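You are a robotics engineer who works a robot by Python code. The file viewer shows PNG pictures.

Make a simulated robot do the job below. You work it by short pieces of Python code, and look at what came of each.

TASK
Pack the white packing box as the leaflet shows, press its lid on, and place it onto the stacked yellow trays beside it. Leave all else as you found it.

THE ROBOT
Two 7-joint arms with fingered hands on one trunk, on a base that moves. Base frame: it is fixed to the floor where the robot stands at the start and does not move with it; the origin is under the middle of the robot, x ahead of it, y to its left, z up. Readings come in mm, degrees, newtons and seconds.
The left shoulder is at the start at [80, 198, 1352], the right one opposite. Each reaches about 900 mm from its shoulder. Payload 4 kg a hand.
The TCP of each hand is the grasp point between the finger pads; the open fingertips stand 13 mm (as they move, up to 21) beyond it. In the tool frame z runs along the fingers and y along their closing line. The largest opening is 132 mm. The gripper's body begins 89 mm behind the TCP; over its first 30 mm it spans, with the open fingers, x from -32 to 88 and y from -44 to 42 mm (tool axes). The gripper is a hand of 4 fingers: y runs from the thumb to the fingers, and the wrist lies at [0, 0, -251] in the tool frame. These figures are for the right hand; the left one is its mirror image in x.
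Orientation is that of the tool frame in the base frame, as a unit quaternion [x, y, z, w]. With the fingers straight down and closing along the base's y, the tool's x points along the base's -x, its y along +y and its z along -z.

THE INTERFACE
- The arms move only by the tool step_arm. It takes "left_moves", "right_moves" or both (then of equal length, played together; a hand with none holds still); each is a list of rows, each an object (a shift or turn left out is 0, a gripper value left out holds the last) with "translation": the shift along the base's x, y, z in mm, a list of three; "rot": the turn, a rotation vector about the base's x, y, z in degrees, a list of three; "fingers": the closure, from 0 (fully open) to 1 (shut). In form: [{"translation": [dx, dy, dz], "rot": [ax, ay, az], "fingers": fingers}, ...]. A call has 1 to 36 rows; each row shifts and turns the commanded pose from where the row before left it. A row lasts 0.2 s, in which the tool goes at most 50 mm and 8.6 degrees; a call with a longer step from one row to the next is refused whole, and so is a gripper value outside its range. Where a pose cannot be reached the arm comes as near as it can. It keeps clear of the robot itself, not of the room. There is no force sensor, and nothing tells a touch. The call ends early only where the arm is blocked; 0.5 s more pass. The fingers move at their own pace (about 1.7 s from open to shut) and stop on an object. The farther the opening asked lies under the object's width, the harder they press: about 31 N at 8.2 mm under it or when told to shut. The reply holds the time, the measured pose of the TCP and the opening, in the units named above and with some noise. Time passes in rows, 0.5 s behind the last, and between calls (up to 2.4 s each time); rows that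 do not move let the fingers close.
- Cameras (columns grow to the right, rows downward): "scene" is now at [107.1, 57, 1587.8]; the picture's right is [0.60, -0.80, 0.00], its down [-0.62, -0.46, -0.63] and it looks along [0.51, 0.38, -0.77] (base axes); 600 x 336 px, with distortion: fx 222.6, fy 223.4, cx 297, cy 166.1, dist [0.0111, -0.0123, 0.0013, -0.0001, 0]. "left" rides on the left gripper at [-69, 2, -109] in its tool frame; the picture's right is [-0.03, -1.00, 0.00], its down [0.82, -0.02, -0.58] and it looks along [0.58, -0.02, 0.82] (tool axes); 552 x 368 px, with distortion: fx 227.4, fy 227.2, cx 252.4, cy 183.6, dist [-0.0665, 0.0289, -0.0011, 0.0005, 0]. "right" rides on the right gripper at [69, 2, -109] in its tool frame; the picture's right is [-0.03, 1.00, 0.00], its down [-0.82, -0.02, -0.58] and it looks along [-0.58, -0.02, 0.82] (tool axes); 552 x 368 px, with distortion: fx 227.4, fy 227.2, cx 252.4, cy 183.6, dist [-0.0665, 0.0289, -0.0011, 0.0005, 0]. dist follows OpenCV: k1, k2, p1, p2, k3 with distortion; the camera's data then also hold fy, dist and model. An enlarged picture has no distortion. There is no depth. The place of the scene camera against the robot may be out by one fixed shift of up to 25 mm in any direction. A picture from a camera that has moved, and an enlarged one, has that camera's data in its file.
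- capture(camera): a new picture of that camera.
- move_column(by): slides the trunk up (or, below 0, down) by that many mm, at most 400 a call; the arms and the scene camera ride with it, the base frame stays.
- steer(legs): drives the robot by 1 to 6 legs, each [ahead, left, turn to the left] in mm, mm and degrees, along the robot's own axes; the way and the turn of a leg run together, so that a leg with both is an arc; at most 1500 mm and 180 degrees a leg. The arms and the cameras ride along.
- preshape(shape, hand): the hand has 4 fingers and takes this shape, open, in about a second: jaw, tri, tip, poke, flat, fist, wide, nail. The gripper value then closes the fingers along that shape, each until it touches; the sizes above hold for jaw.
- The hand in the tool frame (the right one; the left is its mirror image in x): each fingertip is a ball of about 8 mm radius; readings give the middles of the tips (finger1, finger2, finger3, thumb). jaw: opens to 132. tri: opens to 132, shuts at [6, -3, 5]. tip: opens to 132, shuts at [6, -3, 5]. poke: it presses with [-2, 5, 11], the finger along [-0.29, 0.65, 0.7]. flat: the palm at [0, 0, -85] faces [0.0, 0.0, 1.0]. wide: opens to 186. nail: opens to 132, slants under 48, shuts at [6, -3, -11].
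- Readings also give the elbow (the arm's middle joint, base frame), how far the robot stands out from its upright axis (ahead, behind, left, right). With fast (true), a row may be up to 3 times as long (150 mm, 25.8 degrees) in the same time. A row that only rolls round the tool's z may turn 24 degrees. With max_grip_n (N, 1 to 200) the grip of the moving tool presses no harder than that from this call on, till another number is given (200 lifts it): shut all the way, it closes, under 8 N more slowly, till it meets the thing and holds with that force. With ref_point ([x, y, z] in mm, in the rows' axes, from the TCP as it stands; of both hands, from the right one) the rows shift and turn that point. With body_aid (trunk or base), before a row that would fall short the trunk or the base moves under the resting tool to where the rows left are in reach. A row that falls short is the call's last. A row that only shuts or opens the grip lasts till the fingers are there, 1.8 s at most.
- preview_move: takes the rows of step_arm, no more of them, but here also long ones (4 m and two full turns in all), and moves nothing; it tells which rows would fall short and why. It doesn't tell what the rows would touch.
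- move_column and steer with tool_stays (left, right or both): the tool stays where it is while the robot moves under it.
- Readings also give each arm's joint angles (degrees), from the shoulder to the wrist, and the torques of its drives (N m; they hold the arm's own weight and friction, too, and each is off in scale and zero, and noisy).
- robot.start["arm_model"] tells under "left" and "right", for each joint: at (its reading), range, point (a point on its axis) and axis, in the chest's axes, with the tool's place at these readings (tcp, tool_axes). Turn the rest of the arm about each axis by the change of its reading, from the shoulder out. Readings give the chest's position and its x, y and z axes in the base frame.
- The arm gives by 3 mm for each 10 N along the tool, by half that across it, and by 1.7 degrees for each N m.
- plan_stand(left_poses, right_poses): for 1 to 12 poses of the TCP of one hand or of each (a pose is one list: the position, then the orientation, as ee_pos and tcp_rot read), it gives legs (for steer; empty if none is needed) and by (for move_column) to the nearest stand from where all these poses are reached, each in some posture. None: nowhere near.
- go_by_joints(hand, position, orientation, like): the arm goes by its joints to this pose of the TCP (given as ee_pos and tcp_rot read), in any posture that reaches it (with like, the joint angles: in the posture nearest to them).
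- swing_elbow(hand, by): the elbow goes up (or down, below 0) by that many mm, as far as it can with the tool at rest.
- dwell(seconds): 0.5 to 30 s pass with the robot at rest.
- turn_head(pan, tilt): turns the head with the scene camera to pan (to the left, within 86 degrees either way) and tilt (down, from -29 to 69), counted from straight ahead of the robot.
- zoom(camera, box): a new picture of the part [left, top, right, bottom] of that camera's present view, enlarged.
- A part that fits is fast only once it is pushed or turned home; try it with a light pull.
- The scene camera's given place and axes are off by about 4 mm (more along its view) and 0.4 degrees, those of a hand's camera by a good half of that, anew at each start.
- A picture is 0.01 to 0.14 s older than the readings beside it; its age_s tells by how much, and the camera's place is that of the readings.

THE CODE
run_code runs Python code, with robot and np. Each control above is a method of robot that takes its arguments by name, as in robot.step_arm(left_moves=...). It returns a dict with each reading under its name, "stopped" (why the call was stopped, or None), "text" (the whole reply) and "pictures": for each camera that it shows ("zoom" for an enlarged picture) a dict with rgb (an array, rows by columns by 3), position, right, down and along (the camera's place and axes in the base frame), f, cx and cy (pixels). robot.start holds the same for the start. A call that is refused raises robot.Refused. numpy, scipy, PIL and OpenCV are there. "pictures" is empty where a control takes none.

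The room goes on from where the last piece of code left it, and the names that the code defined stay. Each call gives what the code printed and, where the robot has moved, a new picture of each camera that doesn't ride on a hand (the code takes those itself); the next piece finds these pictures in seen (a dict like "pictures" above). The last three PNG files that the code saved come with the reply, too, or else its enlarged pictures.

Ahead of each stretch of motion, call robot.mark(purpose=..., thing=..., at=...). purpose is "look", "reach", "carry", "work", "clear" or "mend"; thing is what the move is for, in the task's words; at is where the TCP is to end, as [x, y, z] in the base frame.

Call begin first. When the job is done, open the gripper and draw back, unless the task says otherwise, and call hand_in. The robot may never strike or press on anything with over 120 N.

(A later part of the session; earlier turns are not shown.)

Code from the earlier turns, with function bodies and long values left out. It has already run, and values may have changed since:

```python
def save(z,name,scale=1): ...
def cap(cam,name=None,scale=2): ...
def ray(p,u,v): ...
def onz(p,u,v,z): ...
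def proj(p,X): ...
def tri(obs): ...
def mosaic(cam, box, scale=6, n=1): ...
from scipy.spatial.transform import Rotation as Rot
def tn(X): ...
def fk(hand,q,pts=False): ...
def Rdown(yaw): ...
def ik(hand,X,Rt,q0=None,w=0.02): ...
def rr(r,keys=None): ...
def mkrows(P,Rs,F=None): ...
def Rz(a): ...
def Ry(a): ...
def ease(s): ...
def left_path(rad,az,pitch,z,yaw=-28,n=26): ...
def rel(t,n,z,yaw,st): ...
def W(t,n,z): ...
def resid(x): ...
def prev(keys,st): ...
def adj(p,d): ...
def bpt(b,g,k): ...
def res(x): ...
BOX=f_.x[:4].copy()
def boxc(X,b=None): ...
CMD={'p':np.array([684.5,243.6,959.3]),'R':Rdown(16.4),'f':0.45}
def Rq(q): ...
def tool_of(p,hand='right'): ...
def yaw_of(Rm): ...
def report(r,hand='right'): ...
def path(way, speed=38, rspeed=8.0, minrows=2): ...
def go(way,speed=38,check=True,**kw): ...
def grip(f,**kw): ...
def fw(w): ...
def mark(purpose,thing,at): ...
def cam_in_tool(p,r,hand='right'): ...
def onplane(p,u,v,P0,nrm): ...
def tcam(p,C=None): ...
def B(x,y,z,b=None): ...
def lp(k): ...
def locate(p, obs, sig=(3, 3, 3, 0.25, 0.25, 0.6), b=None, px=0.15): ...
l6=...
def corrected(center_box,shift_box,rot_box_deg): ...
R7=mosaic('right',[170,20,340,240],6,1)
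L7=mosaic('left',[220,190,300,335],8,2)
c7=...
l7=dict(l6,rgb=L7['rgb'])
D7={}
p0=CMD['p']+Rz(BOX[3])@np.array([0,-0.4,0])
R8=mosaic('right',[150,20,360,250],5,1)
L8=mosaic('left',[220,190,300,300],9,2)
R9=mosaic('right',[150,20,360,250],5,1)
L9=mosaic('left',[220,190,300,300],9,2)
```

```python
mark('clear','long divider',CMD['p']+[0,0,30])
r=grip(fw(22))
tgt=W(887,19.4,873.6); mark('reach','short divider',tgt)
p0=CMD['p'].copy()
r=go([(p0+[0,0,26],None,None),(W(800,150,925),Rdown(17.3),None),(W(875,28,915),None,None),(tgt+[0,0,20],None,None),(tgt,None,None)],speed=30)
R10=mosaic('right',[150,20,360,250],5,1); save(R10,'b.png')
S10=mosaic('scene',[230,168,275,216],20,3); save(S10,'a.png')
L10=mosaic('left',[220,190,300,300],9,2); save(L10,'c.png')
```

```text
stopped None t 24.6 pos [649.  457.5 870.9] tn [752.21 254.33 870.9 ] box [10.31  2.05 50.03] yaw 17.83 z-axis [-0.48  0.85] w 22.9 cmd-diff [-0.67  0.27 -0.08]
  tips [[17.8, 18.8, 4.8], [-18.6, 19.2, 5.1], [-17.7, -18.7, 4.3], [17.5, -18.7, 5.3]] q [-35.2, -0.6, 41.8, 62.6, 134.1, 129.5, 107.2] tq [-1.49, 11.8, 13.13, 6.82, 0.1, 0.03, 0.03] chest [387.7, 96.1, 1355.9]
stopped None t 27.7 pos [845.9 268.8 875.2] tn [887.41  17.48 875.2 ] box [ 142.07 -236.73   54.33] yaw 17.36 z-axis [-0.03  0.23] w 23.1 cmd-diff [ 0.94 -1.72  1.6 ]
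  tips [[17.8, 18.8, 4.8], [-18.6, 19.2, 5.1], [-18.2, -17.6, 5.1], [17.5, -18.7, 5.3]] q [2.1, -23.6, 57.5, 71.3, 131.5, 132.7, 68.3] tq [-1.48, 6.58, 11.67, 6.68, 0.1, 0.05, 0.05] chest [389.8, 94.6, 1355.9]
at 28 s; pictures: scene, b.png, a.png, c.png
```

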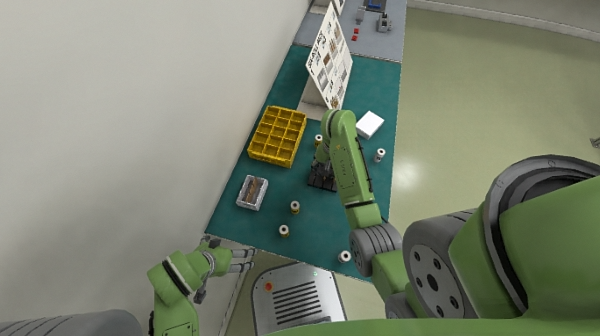

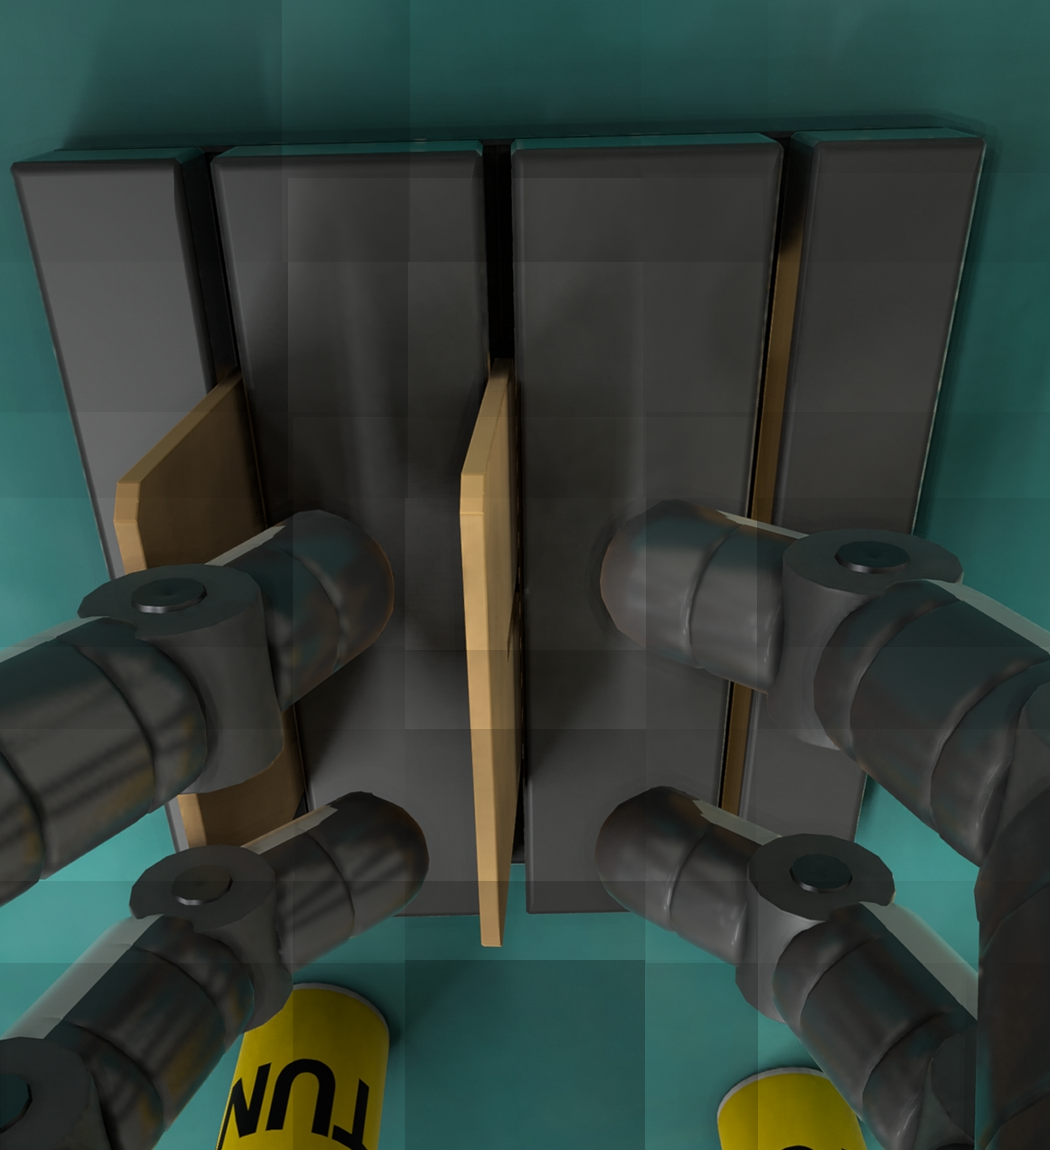

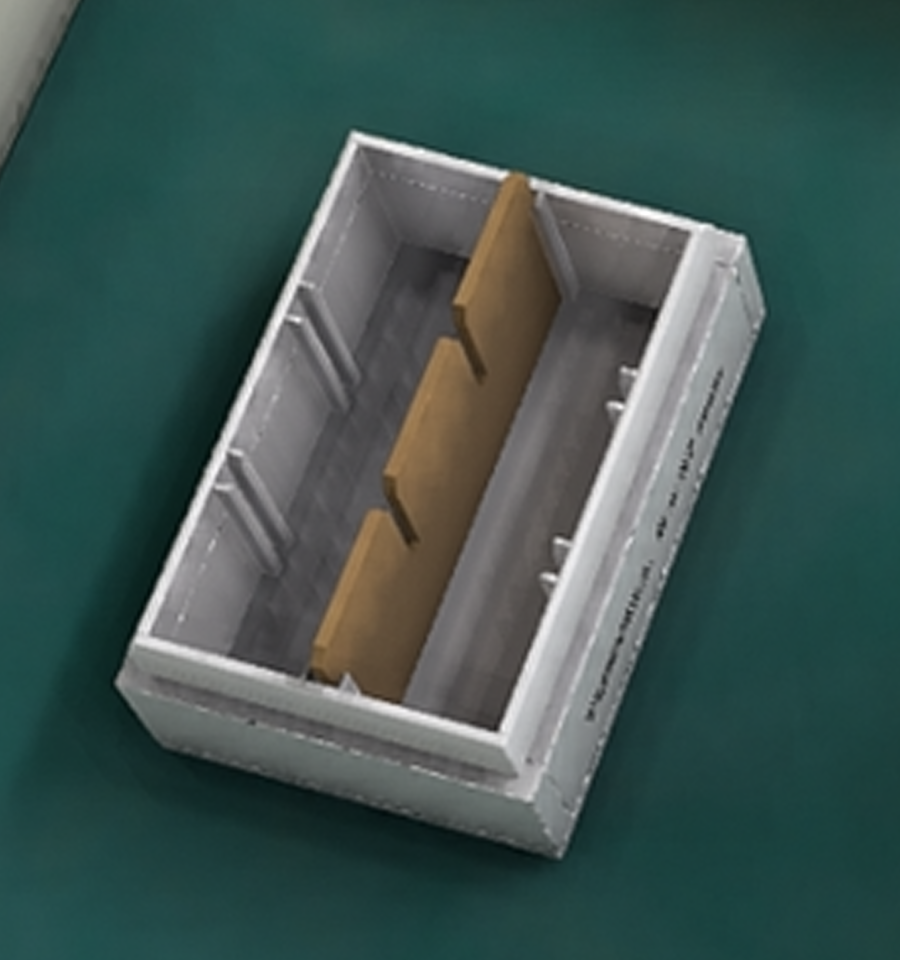

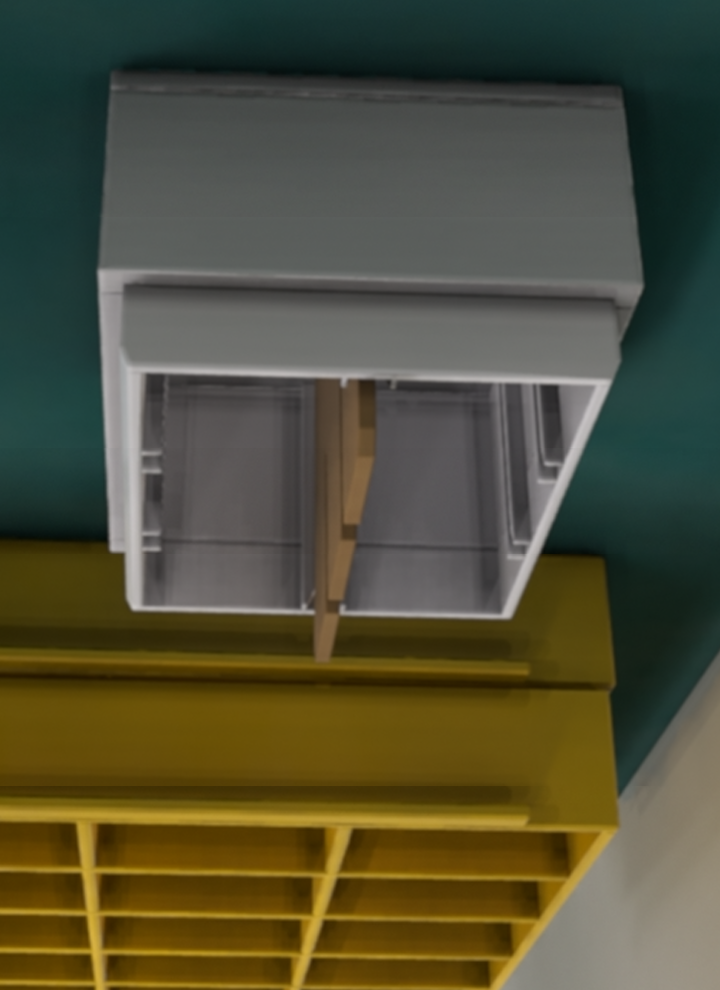

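```python
r=grip(1.0)
p0=CMD['p'].copy(); tgt=B(16.0,1.0,110)
mark('carry','short divider',B(16,1,52))
r=go([(p0+[0,0,28],None,None),(p0+W(-8,10,66),Rdown(25),None),(B(30,-45,126),Rdown(98),None),(tgt,Rdown(107.3),None)],speed=28)
R11f=cap('right','a.png')
R11=mosaic('right',[110,40,400,230],4,1); save(R11,'b.png')
L11=mosaic('left',[220,190,300,335],8,2); save(L11,'c.png')
```

```text
stopped None t 29.2 pos [844.3 269.5 874.8] tn [886.07  18.61 874.8 ] box [ 140.75 -235.59   53.93] yaw 17.25 z-axis [-0.05  0.34] w 0.0 cmd-diff [-0.66 -1.02  1.2 ]
  tips [[18.7, 6.1, 4.8], [-18.0, 6.2, 3.9], [-17.9, -6.6, 4.6], [18.1, -6.2, 4.8]] q [2.2, -23.7, 57.4, 71.4, 131.7, 132.5, 68.4] tq [-1.44, 7.55, 12.48, 6.98, 0.07, -0.14, 0.09] chest [390.1, 94.5, 1355.8]
stopped None t 32.9 pos [653.3 456.9 930.7] tn [756.16 252.54 930.7 ] box [ 14.24   0.2  109.83] yaw 107.25 z-axis [-0.57 -0.  ] w 0.0 cmd-diff [-1.44 -1.29 -0.17]
  tips [[18.7, 6.1, 4.8], [-18.0, 6.2, 3.9], [-18.6, -5.9, 4.5], [17.8, -5.1, 4.5]] q [-34.8, -7.3, 67.1, 45.7, 131.1, 133.6, 14.7] tq [-1.57, 12.03, 14.68, 6.98, 0.13, 0.02, -0.02] chest [390.5, 96.5, 1355.0]
at 33 s; pictures: scene, a.png, b.png, c.png
```

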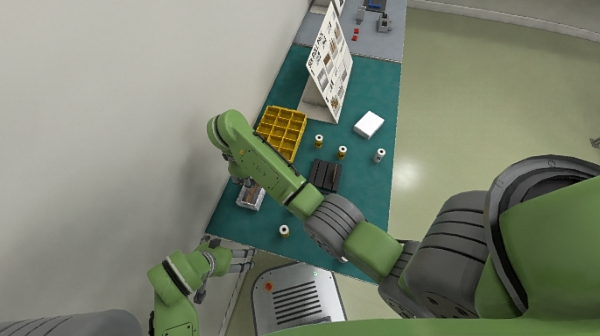

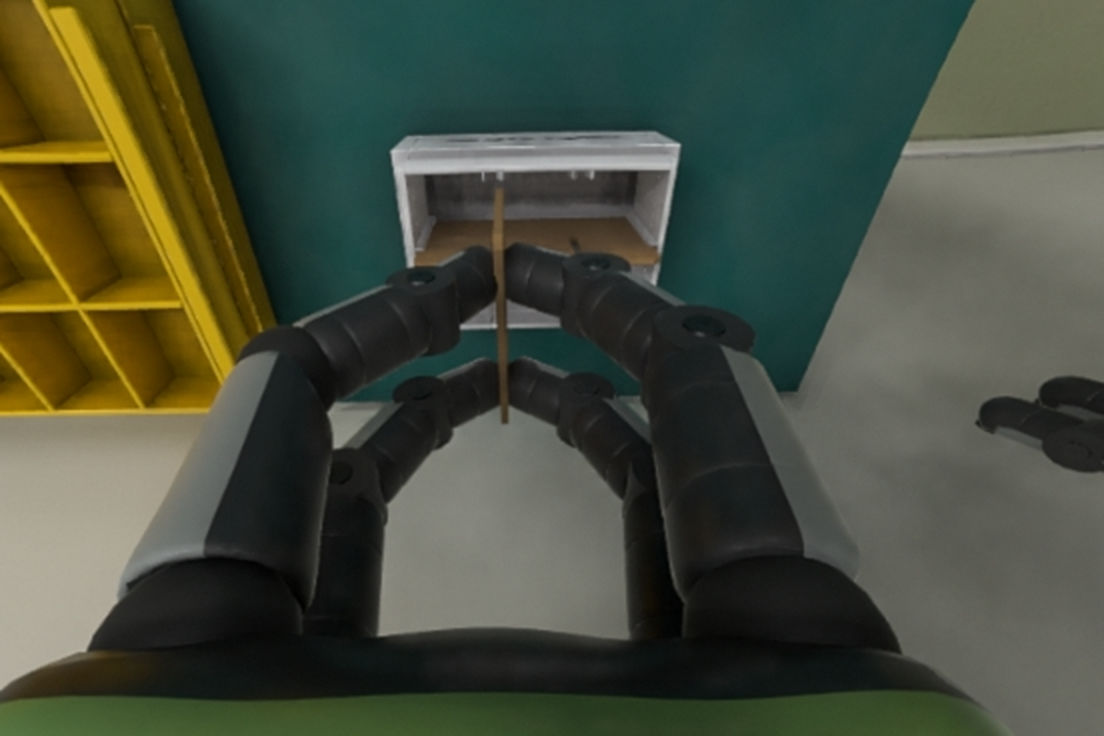

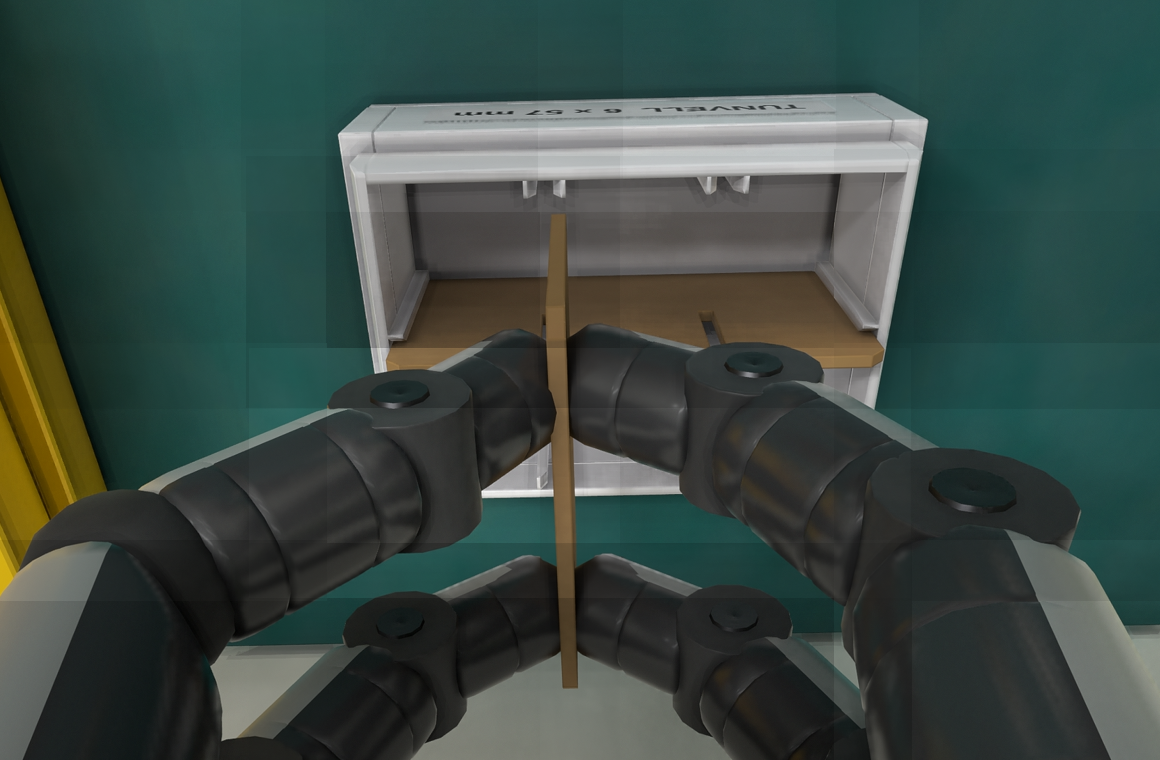

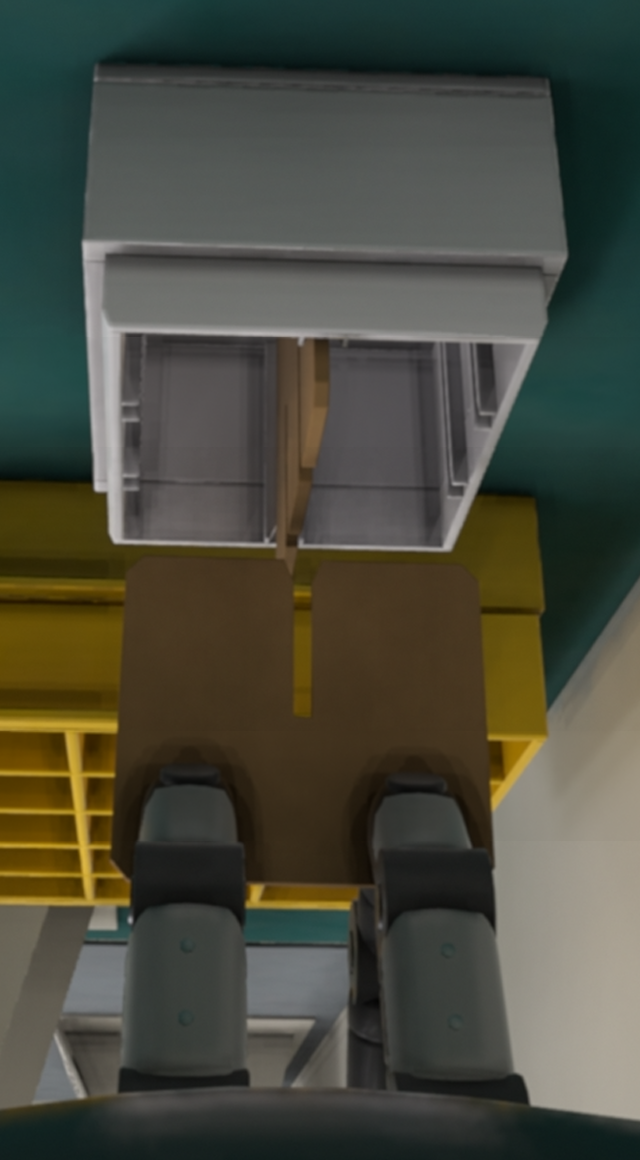

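```python
c11=locate(R11,[(('sh',1,-1),338,134),(('sh',-1,-1),928,120),(('bo',1,-1),370,105),(('bo',-1,-1),876,93),(('in',1,-1),367,184),(('in',-1,-1),907,172)])
print('ribs',[onz(c11,u,v,45) for u,v in [(525,195),(564,194),(714,192),(749,190),(541,488)]])
LOBS=[(('bo',-1,-1),96,64),(('bo',-1,1),549,78),(('sh',-1,-1),82,240),(('sh',-1,1),567,252),(('in',-1,-1),125,334),(('in',-1,1),524,340),(('in',1,-1),123,540),(('in',1,1),443,546)]
l11=locate(L11,LOBS)
for nm,a,b in [('bot',(558,214),(127,572)),('cham',(556,305),(112,862)),('top_n',(556,337),(130,880))]:
    print(nm,*tri([(c11,*a),(l11,*b)]))
ex=np.array([1.,0,0])
print('face',[onplane(l11,u,v,[12.5,0,0],ex) for u,v in [(127,572),(477,580),(303,715),(303,561),(112,862),(494,867),(250,882),(370,884),(142,557),(461,564)]])
print('far top',[onz(c11,570,687,z) for z in (110,111,112)])
print('long div',[onplane(c11,u,v,[0,-1.3,0],np.array([0,1.,0])) for u,v in [(707,313),(712,335),(387,350),(884,350),(400,362),(870,361),(430,281),(815,272)]])
```

```text
cam adj [-1.79 -0.29 -0.21 -0.17  0.09  0.49] max resid mm 0.18
ribs [array([ 19.9, -29.1,  45. ]), array([ 12.91, -29.12,  45.  ]), array([-13.98, -28.87,  45.  ]), array([-20.23, -29.07,  45.  ]), array([19.33, 31.24, 45.  ])]
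cam adj [-1.67 -5.03 -0.35  0.36 -0.    0.58] max resid mm 0.40
bot [ 13.92 -30.05  62.31] [0.1, 0.1]
cham [ 14.07 -30.6  108.64] [0.1, 0.1]
top_n [ 14.15 -27.58 111.22] [0.1, 0.1]
face [array([ 12.5 , -30.13,  62.74]), array([12.5 , 31.71, 63.  ]), array([12.5 ,  0.52, 86.13]), array([12.5 ,  0.88, 60.23]), array([ 12.5 , -30.51, 108.94]), array([ 12.5 ,  31.19, 109.04]), array([ 12.5 ,  -8.34, 111.62]), array([ 12.5 ,  10.94, 111.72]), array([ 12.5 , -27.61,  60.06]), array([12.5 , 29.05, 60.23])]
far top [array([ 13.58,  30.28, 110.  ]), array([ 13.57,  29.36, 111.  ]), array([ 13.56,  28.45, 112.  ])]
long div [array([-16.62,  -1.3 ,  29.5 ]), array([-15.94,  -1.3 ,  42.22]), array([48.25, -1.3 , 46.35]), array([-47.32,  -1.3 ,  52.01]), array([44.8 , -1.3 , 52.62]), array([-43.22,  -1.3 ,  57.19]), array([44.8 , -1.3 ,  3.67]), array([-45.3 ,  -1.3 ,   3.46])]
at 33 s; pictures: none, as the robot has not moved
```

```python
p,Rm=corrected((13.85,0.6,85),(2.6,-0.6,-4),(-0.4,0,-0.5))
r=go([(p,Rm,None)],minrows=3)
R12=mosaic('right',[180,50,360,230],6,1); save(R12,'b.png')
L12=mosaic('left',[220,190,300,335],8,2); save(L12,'c.png')
```

```text
stopped None t 33.9 pos [656.8 457.4 927.2] tn [759.66 252.02 927.2 ] box [ 17.73  -0.37 106.33] yaw 106.58 z-axis [-0.27 -0.37] w 0.0 cmd-diff [-0.56 -1.14  0.33]
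  tips [[18.7, 6.1, 4.8], [-18.0, 6.2, 3.9], [-18.6, -5.9, 4.5], [17.8, -5.1, 4.5]] q [-34.5, -7.3, 68.4, 43.3, 131.8, 132.1, 15.9] tq [-1.37, 11.54, 14.13, 7.23, 0.16, -0.11, 0.03] chest [390.8, 96.2, 1354.5]
at 34 s; pictures: scene, b.png, c.png
```

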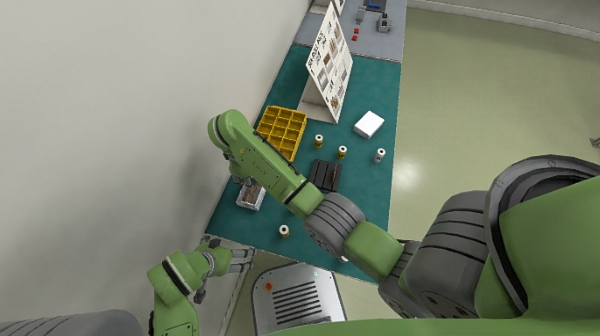

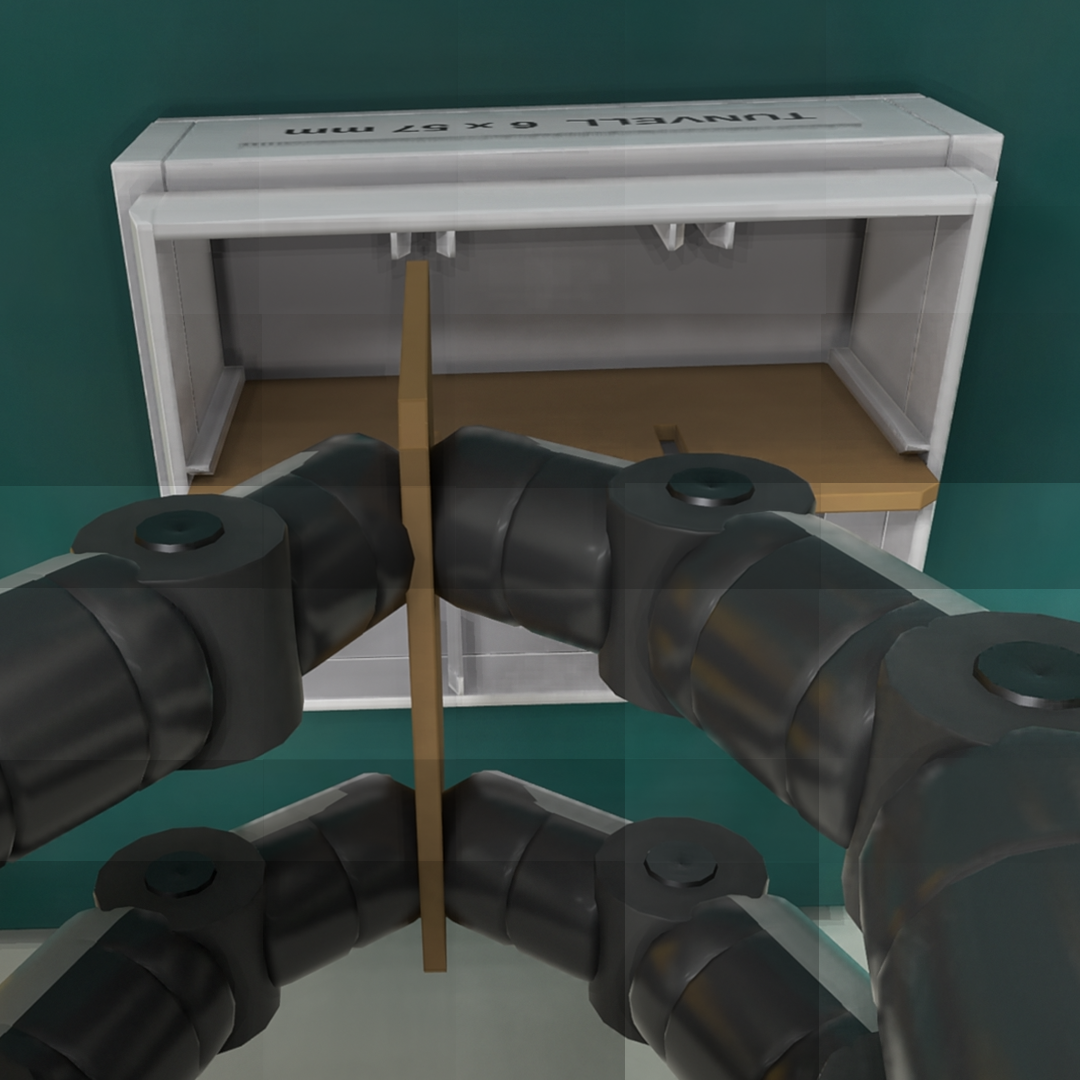

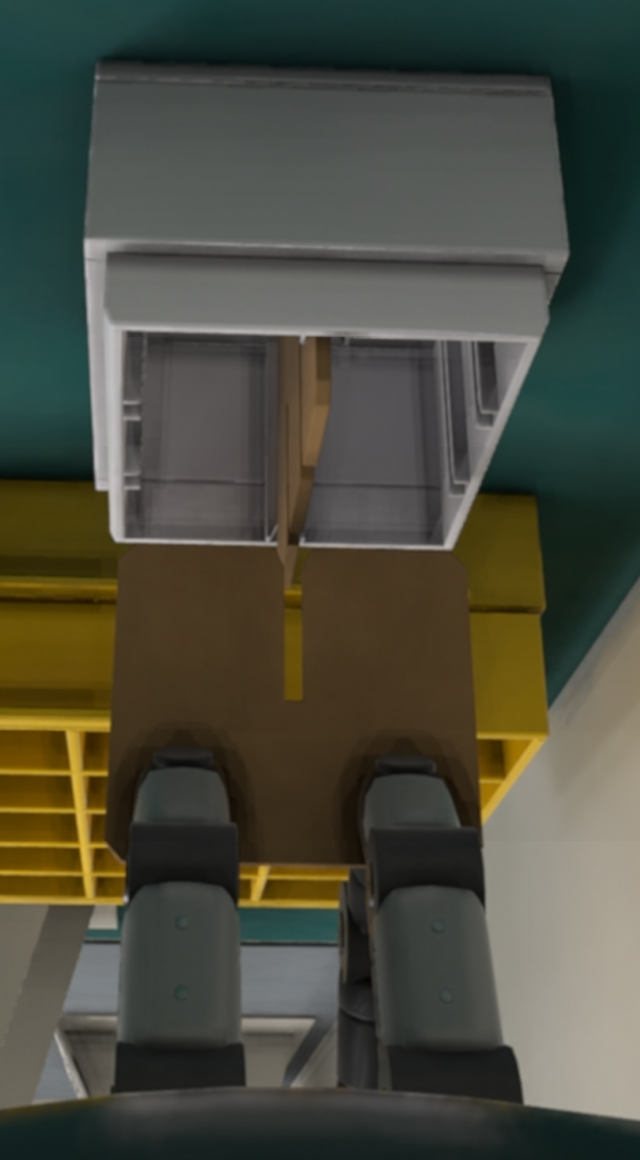

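```python
mark('work','short divider',CMD['p']+[0,0,-54.5])
p0=CMD['p']+Rz(BOX[3])@np.array([-0.7,0,0])
r=go([(p0+[0,0,-3],None,None),(p0+[0,0,-54.5],None,None)],speed=7)
R13=mosaic('right',[140,50,410,250],4,1); save(R13,'b.png')
L13=mosaic('left',[220,190,300,300],9,2); save(L13,'c.png')
```

```text
stopped None t 35.9 pos [656.5 457.1 873.9] tn [759.29 251.82 873.9 ] box [17.35 -0.56 53.03] yaw 106.58 z-axis [-0.27 -0.37] w 0.0 cmd-diff [-0.19 -1.23  1.53]
  tips [[18.7, 6.1, 4.8], [-18.0, 6.2, 3.9], [-18.6, -5.9, 4.5], [17.8, -5.1, 4.5]] q [-34.6, -5.4, 58.7, 45.1, 137.9, 122.4, 22.0] tq [-1.35, 10.54, 13.36, 6.34, -0.02, 0.0, -0.05] chest [390.7, 96.1, 1354.6]
at 36 s; pictures: scene, b.png, c.png
```

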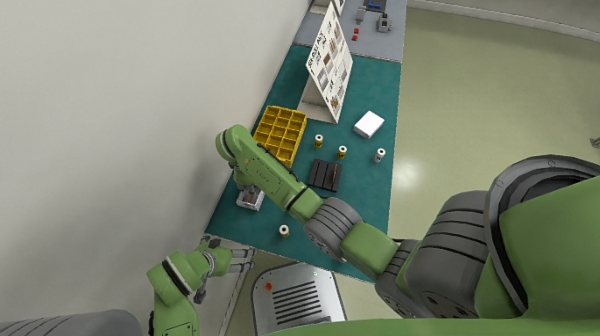

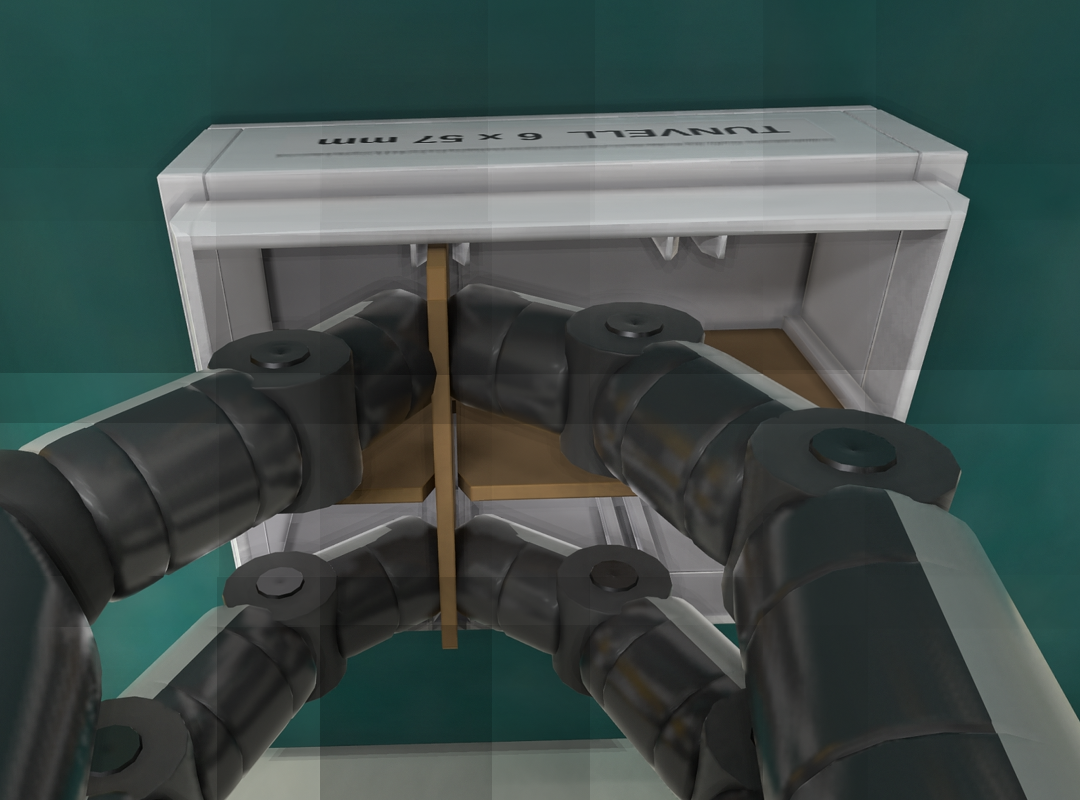

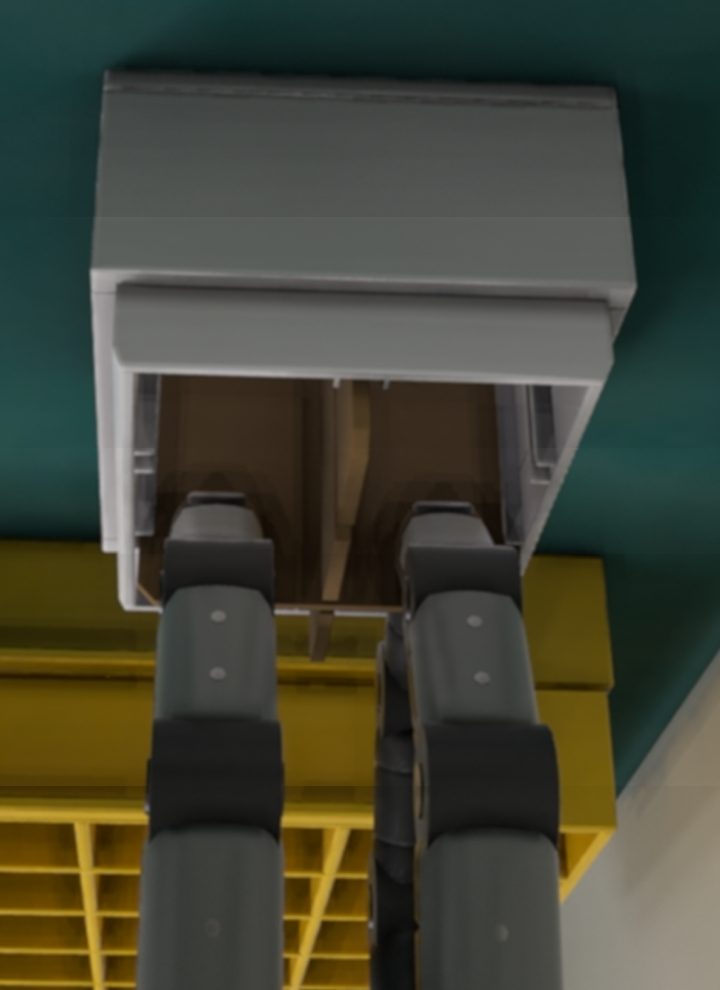

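```python
mark('clear','short divider',CMD['p']+[0,0,30])
r=grip(fw(22))
tgt=W(887.3,-14.9,872.5); mark('reach','second short divider',tgt)
p0=CMD['p'].copy()
r=go([(p0+[0,0,26],None,None),(W(800,150,925),Rdown(70),None),(W(878,-2,915),Rdown(19),None),(tgt+[0,0,20],Rdown(17.3),None),(tgt,None,None)],speed=30)
R14=mosaic('right',[150,20,360,250],4,1); save(R14,'b.png')
S14=mosaic('scene',[230,168,275,216],20,3); save(S14,'a.png')
L14=mosaic('left',[220,190,300,300],9,2); save(L14,'c.png')
```

```text
stopped None t 37.0 pos [657.1 457.3 871.8] tn [759.92 251.84 871.8 ] box [17.98 -0.55 50.93] yaw 106.58 z-axis [-0.27 -0.37] w 22.8 cmd-diff [ 0.41 -1.03 -0.57]
  tips [[18.1, 18.3, 5.6], [-17.3, 17.8, 5.1], [-18.1, -19.0, 5.2], [18.2, -18.5, 5.2]] q [-34.5, -5.5, 58.6, 45.2, 138.0, 122.3, 22.1] tq [-1.48, 11.77, 14.17, 6.94, 0.02, 0.03, -0.02] chest [390.8, 96.1, 1354.5]
stopped None t 40.7 pos [855.4 235.6 873.3] tn [887.09 -17.05 873.3 ] box [ 141.25 -271.25   52.43] yaw 17.38 z-axis [0.04 0.47] w 23.0 cmd-diff [ 0.41 -2.12  0.8 ]
  tips [[18.1, 18.3, 5.6], [-18.4, 18.8, 4.5], [-18.1, -19.0, 5.2], [18.2, -18.5, 5.2]] q [7.2, -28.1, 60.2, 72.6, 132.3, 131.6, 63.8] tq [-2.35, 5.87, 12.48, 7.18, 0.07, -0.07, 0.03] chest [389.7, 94.4, 1353.0]
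at 41 s; pictures: scene, b.png, a.png, c.png
```

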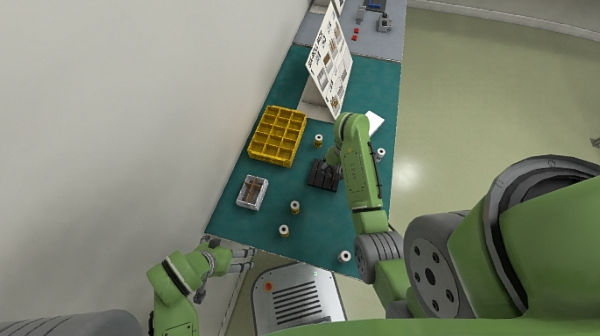

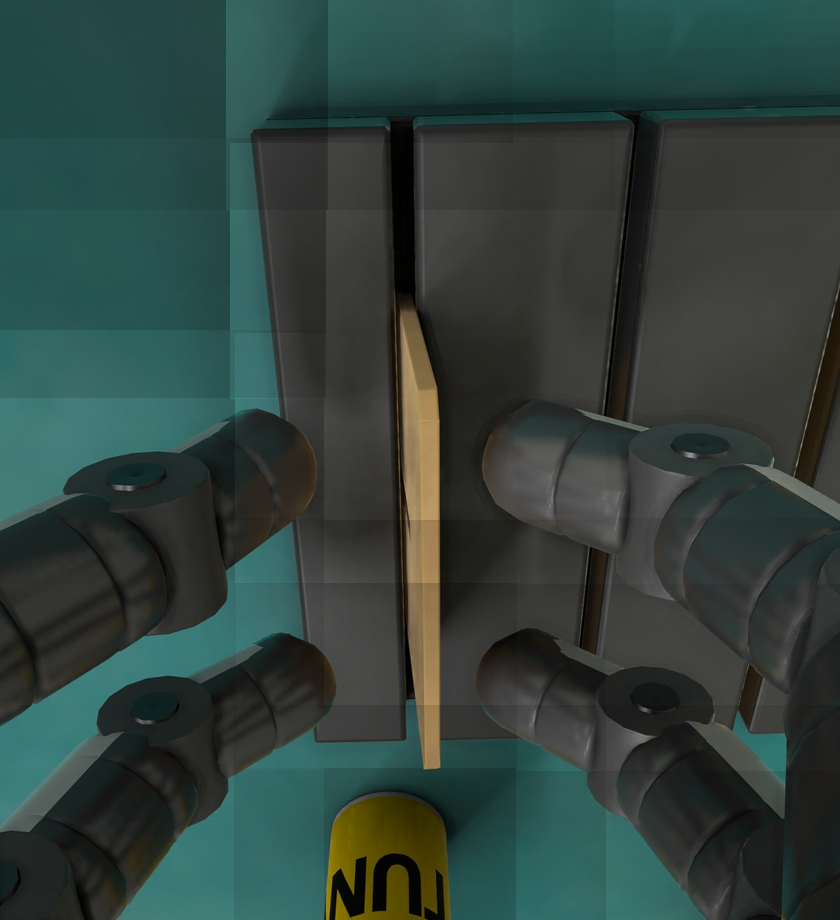

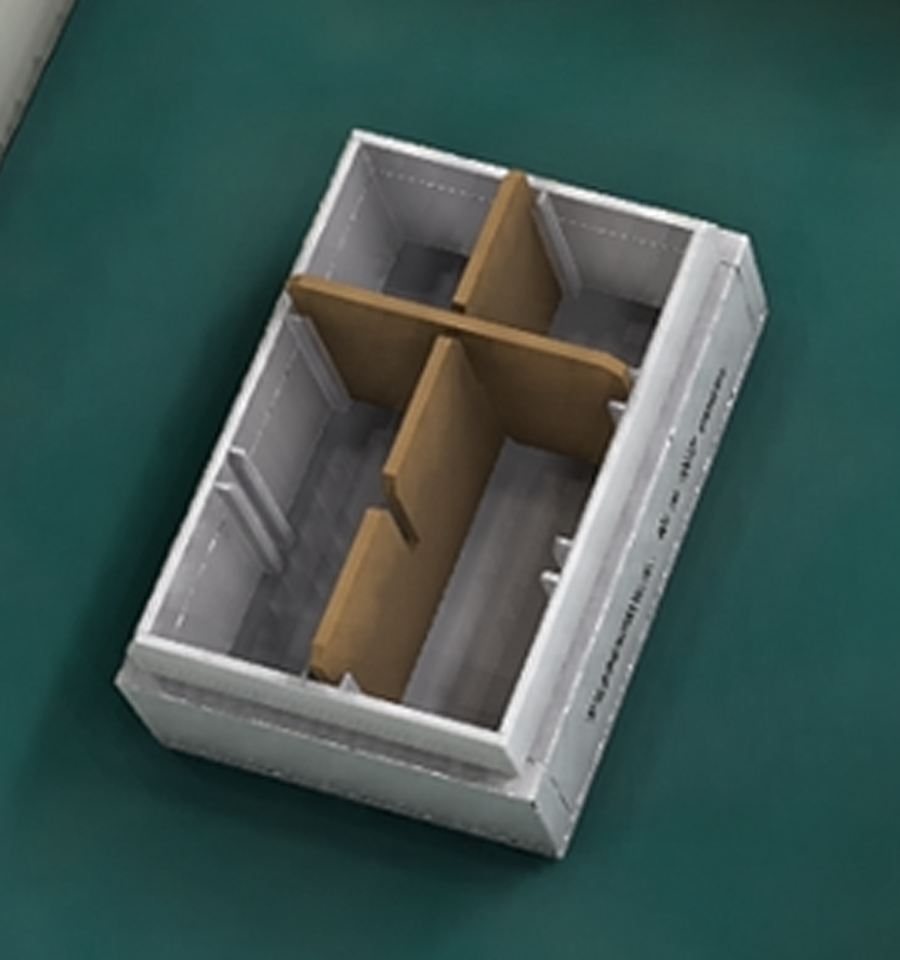

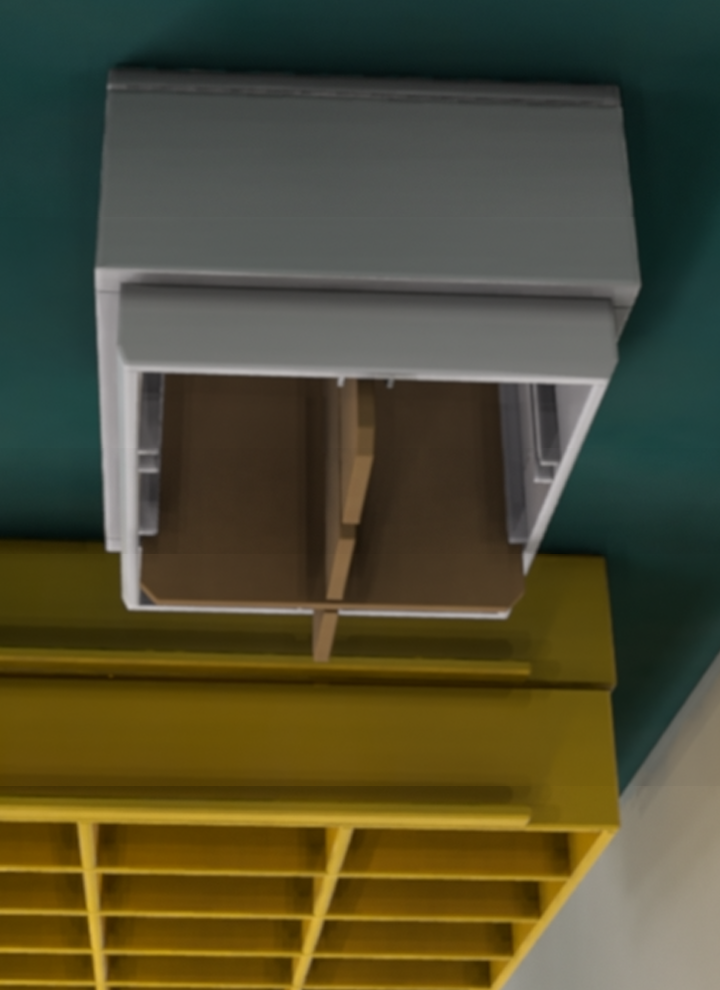

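```python
r=grip(1.0)
p0=CMD['p'].copy(); tgt=B(-15.0,0.5,106.5)
mark('carry','second short divider',B(-15,0.5,51))
Rs2=Rot.from_rotvec(np.radians(Rz(BOX[3])@np.array([-0.4,0,0]))).as_matrix()@Rdown(106.9)
r=go([(p0+[0,0,28],None,None),(p0+W(-10,12,66),Rdown(25),None),(B(0,-45,126),Rdown(98),None),(tgt,Rs2,None)],speed=28)
R15=mosaic('right',[140,50,320,230],6,1); save(R15,'b.png')
L15=mosaic('left',[220,190,300,335],8,2); save(L15,'c.png')
```

```text
stopped None t 42.6 pos [855.5 237.1 872.5] tn [887.61 -15.64 872.5 ] box [ 141.79 -269.85   51.63] yaw 17.38 z-axis [0.04 0.47] w 0.2 cmd-diff [ 0.51 -0.62  0.  ]
  tips [[18.2, 6.6, 3.8], [-17.7, 5.7, 4.7], [-17.4, -4.8, 5.0], [18.5, -5.2, 4.6]] q [7.2, -28.0, 60.0, 72.6, 132.4, 131.4, 63.9] tq [-1.9, 6.72, 12.52, 7.26, 0.08, 0.03, 0.02] chest [389.7, 94.4, 1353.0]
stopped None t 46.3 pos [623.4 447.9 926.1] tn [724.94 252.4  926.1 ] box [-16.99   0.51 105.23] yaw 106.58 z-axis [-0.07 -0.66] w 0.2 cmd-diff [-1.9  -0.58 -1.27]
  tips [[18.2, 6.6, 3.8], [-17.7, 5.7, 4.7], [-17.4, -4.8, 5.0], [18.5, -5.2, 4.6]] q [-38.8, -10.2, 68.4, 47.3, 130.0, 134.5, 18.5] tq [-0.93, 10.92, 14.69, 7.26, 0.12, -0.06, 0.03] chest [389.0, 95.8, 1355.5]
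at 46 s; pictures: scene, b.png, c.png
```

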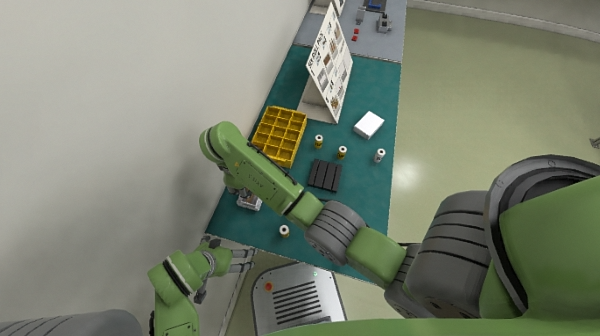

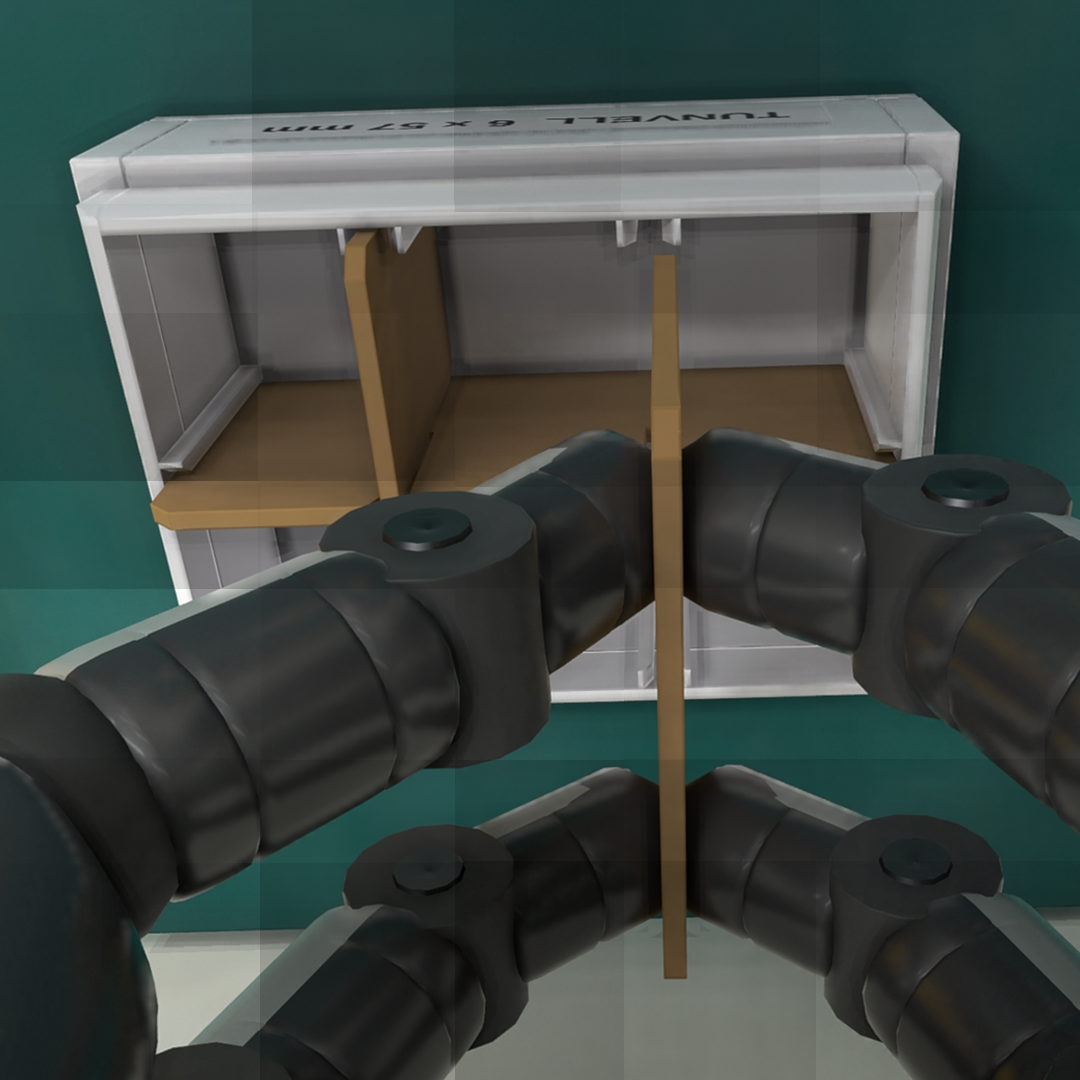

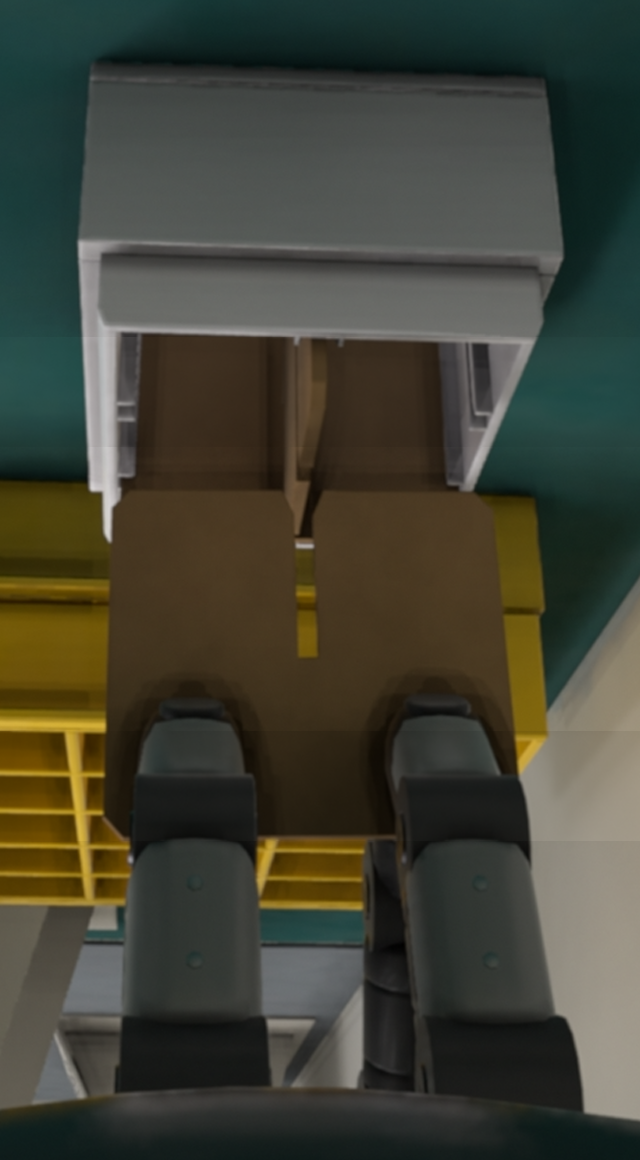

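```python
c15=locate(R15,[(('sh',1,-1),69,159),(('sh',-1,-1),959,132),(('bo',1,-1),156,117),(('bo',-1,-1),914,94),(('in',1,-1),102,236),(('in',-1,-1),918,211)])
print('ribs',[onz(c15,u,v,44.5) for u,v in [(619,246),(678,244),(641,686),(688,684)]])
l15=locate(L15,[(('bo',-1,-1),92,63),(('bo',-1,1),544,77),(('sh',-1,-1),78,240),(('sh',-1,1),563,252),(('in',-1,-1),121,333),(('in',-1,1),520,340)])
for nm,a,b in [('bot',(665,255),(114,506)),('cham',(666,406),(104,815)),('top_n',(666,459),(123,835))]:
    print(nm,*tri([(c15,*a),(l15,*b)]))
print('face',[onplane(l15,u,v,[-19.6,0,0],ex) for u,v in [(114,506),(494,506),(308,657),(304,491),(104,815),(260,834),(390,833),(131,491),(477,490)]])
print('far top',[onz(c15,676,978,z) for z in (107,108,109)])
```

```text
cam adj [-0.64  0.26  1.09 -0.25  0.06  0.58] max resid mm 0.39
ribs [array([-12.82, -28.46,  44.5 ]), array([-19.85, -28.49,  44.5 ]), array([-12.99,  31.65,  44.5 ]), array([-19.76,  31.53,  44.5 ])]
cam adj [-2.33 -1.51 -0.28  0.09  0.05 -0.11] max resid mm 0.41
bot [-18.41 -31.56  62.2 ] [0.3, 0.3]
cham [-18.44 -30.62 108.47] [0.3, 0.3]
top_n [-18.35 -27.51 111.21] [0.5, 0.5]
face [array([-19.6 , -31.79,  62.55]), array([-19.6 ,  30.15,  61.33]), array([-19.6 ,  -0.61,  85.69]), array([-19.6 ,  -0.94,  59.45]), array([-19.6 , -30.89, 108.6 ]), array([-19.6 ,  -7.97, 110.87]), array([-19.6 ,  11.15, 110.5 ]), array([-19.6 , -29.16,  60.02]), array([-19.6 ,  27.54,  58.71])]
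far top [array([-17.59,  31.74, 107.  ]), array([-17.6 ,  30.84, 108.  ]), array([-17.62,  29.95, 109.  ])]
at 46 s; pictures: none, as the robot has not moved
```

```python
p,Rm=corrected((-18.0,-0.4,85),(1.4,0.4,-3.5),(0.8,0,0.7))
r=go([(p,Rm,None)],minrows=3)
R16=mosaic('right',[140,50,320,230],6,1); save(R16,'b.png')
L16=mosaic('left',[220,190,300,335],8,2); save(L16,'c.png')
```

```text
stopped None t 47.1 pos [625.8 449.6 923.1] tn [727.72 253.35 923.1 ] box [-14.19   1.42 102.23] yaw 107.66 z-axis [-0.23  0.46] w 0.2 cmd-diff [-0.79  0.58 -0.78]
  tips [[18.2, 6.6, 3.8], [-17.7, 5.7, 4.7], [-17.4, -4.8, 5.0], [18.5, -5.2, 4.6]] q [-38.4, -11.6, 69.8, 46.5, 132.4, 131.5, 19.2] tq [-1.82, 10.39, 14.21, 7.59, 0.07, -0.05, 0.0] chest [389.4, 96.5, 1354.0]
at 47 s; pictures: scene, b.png, c.png
```

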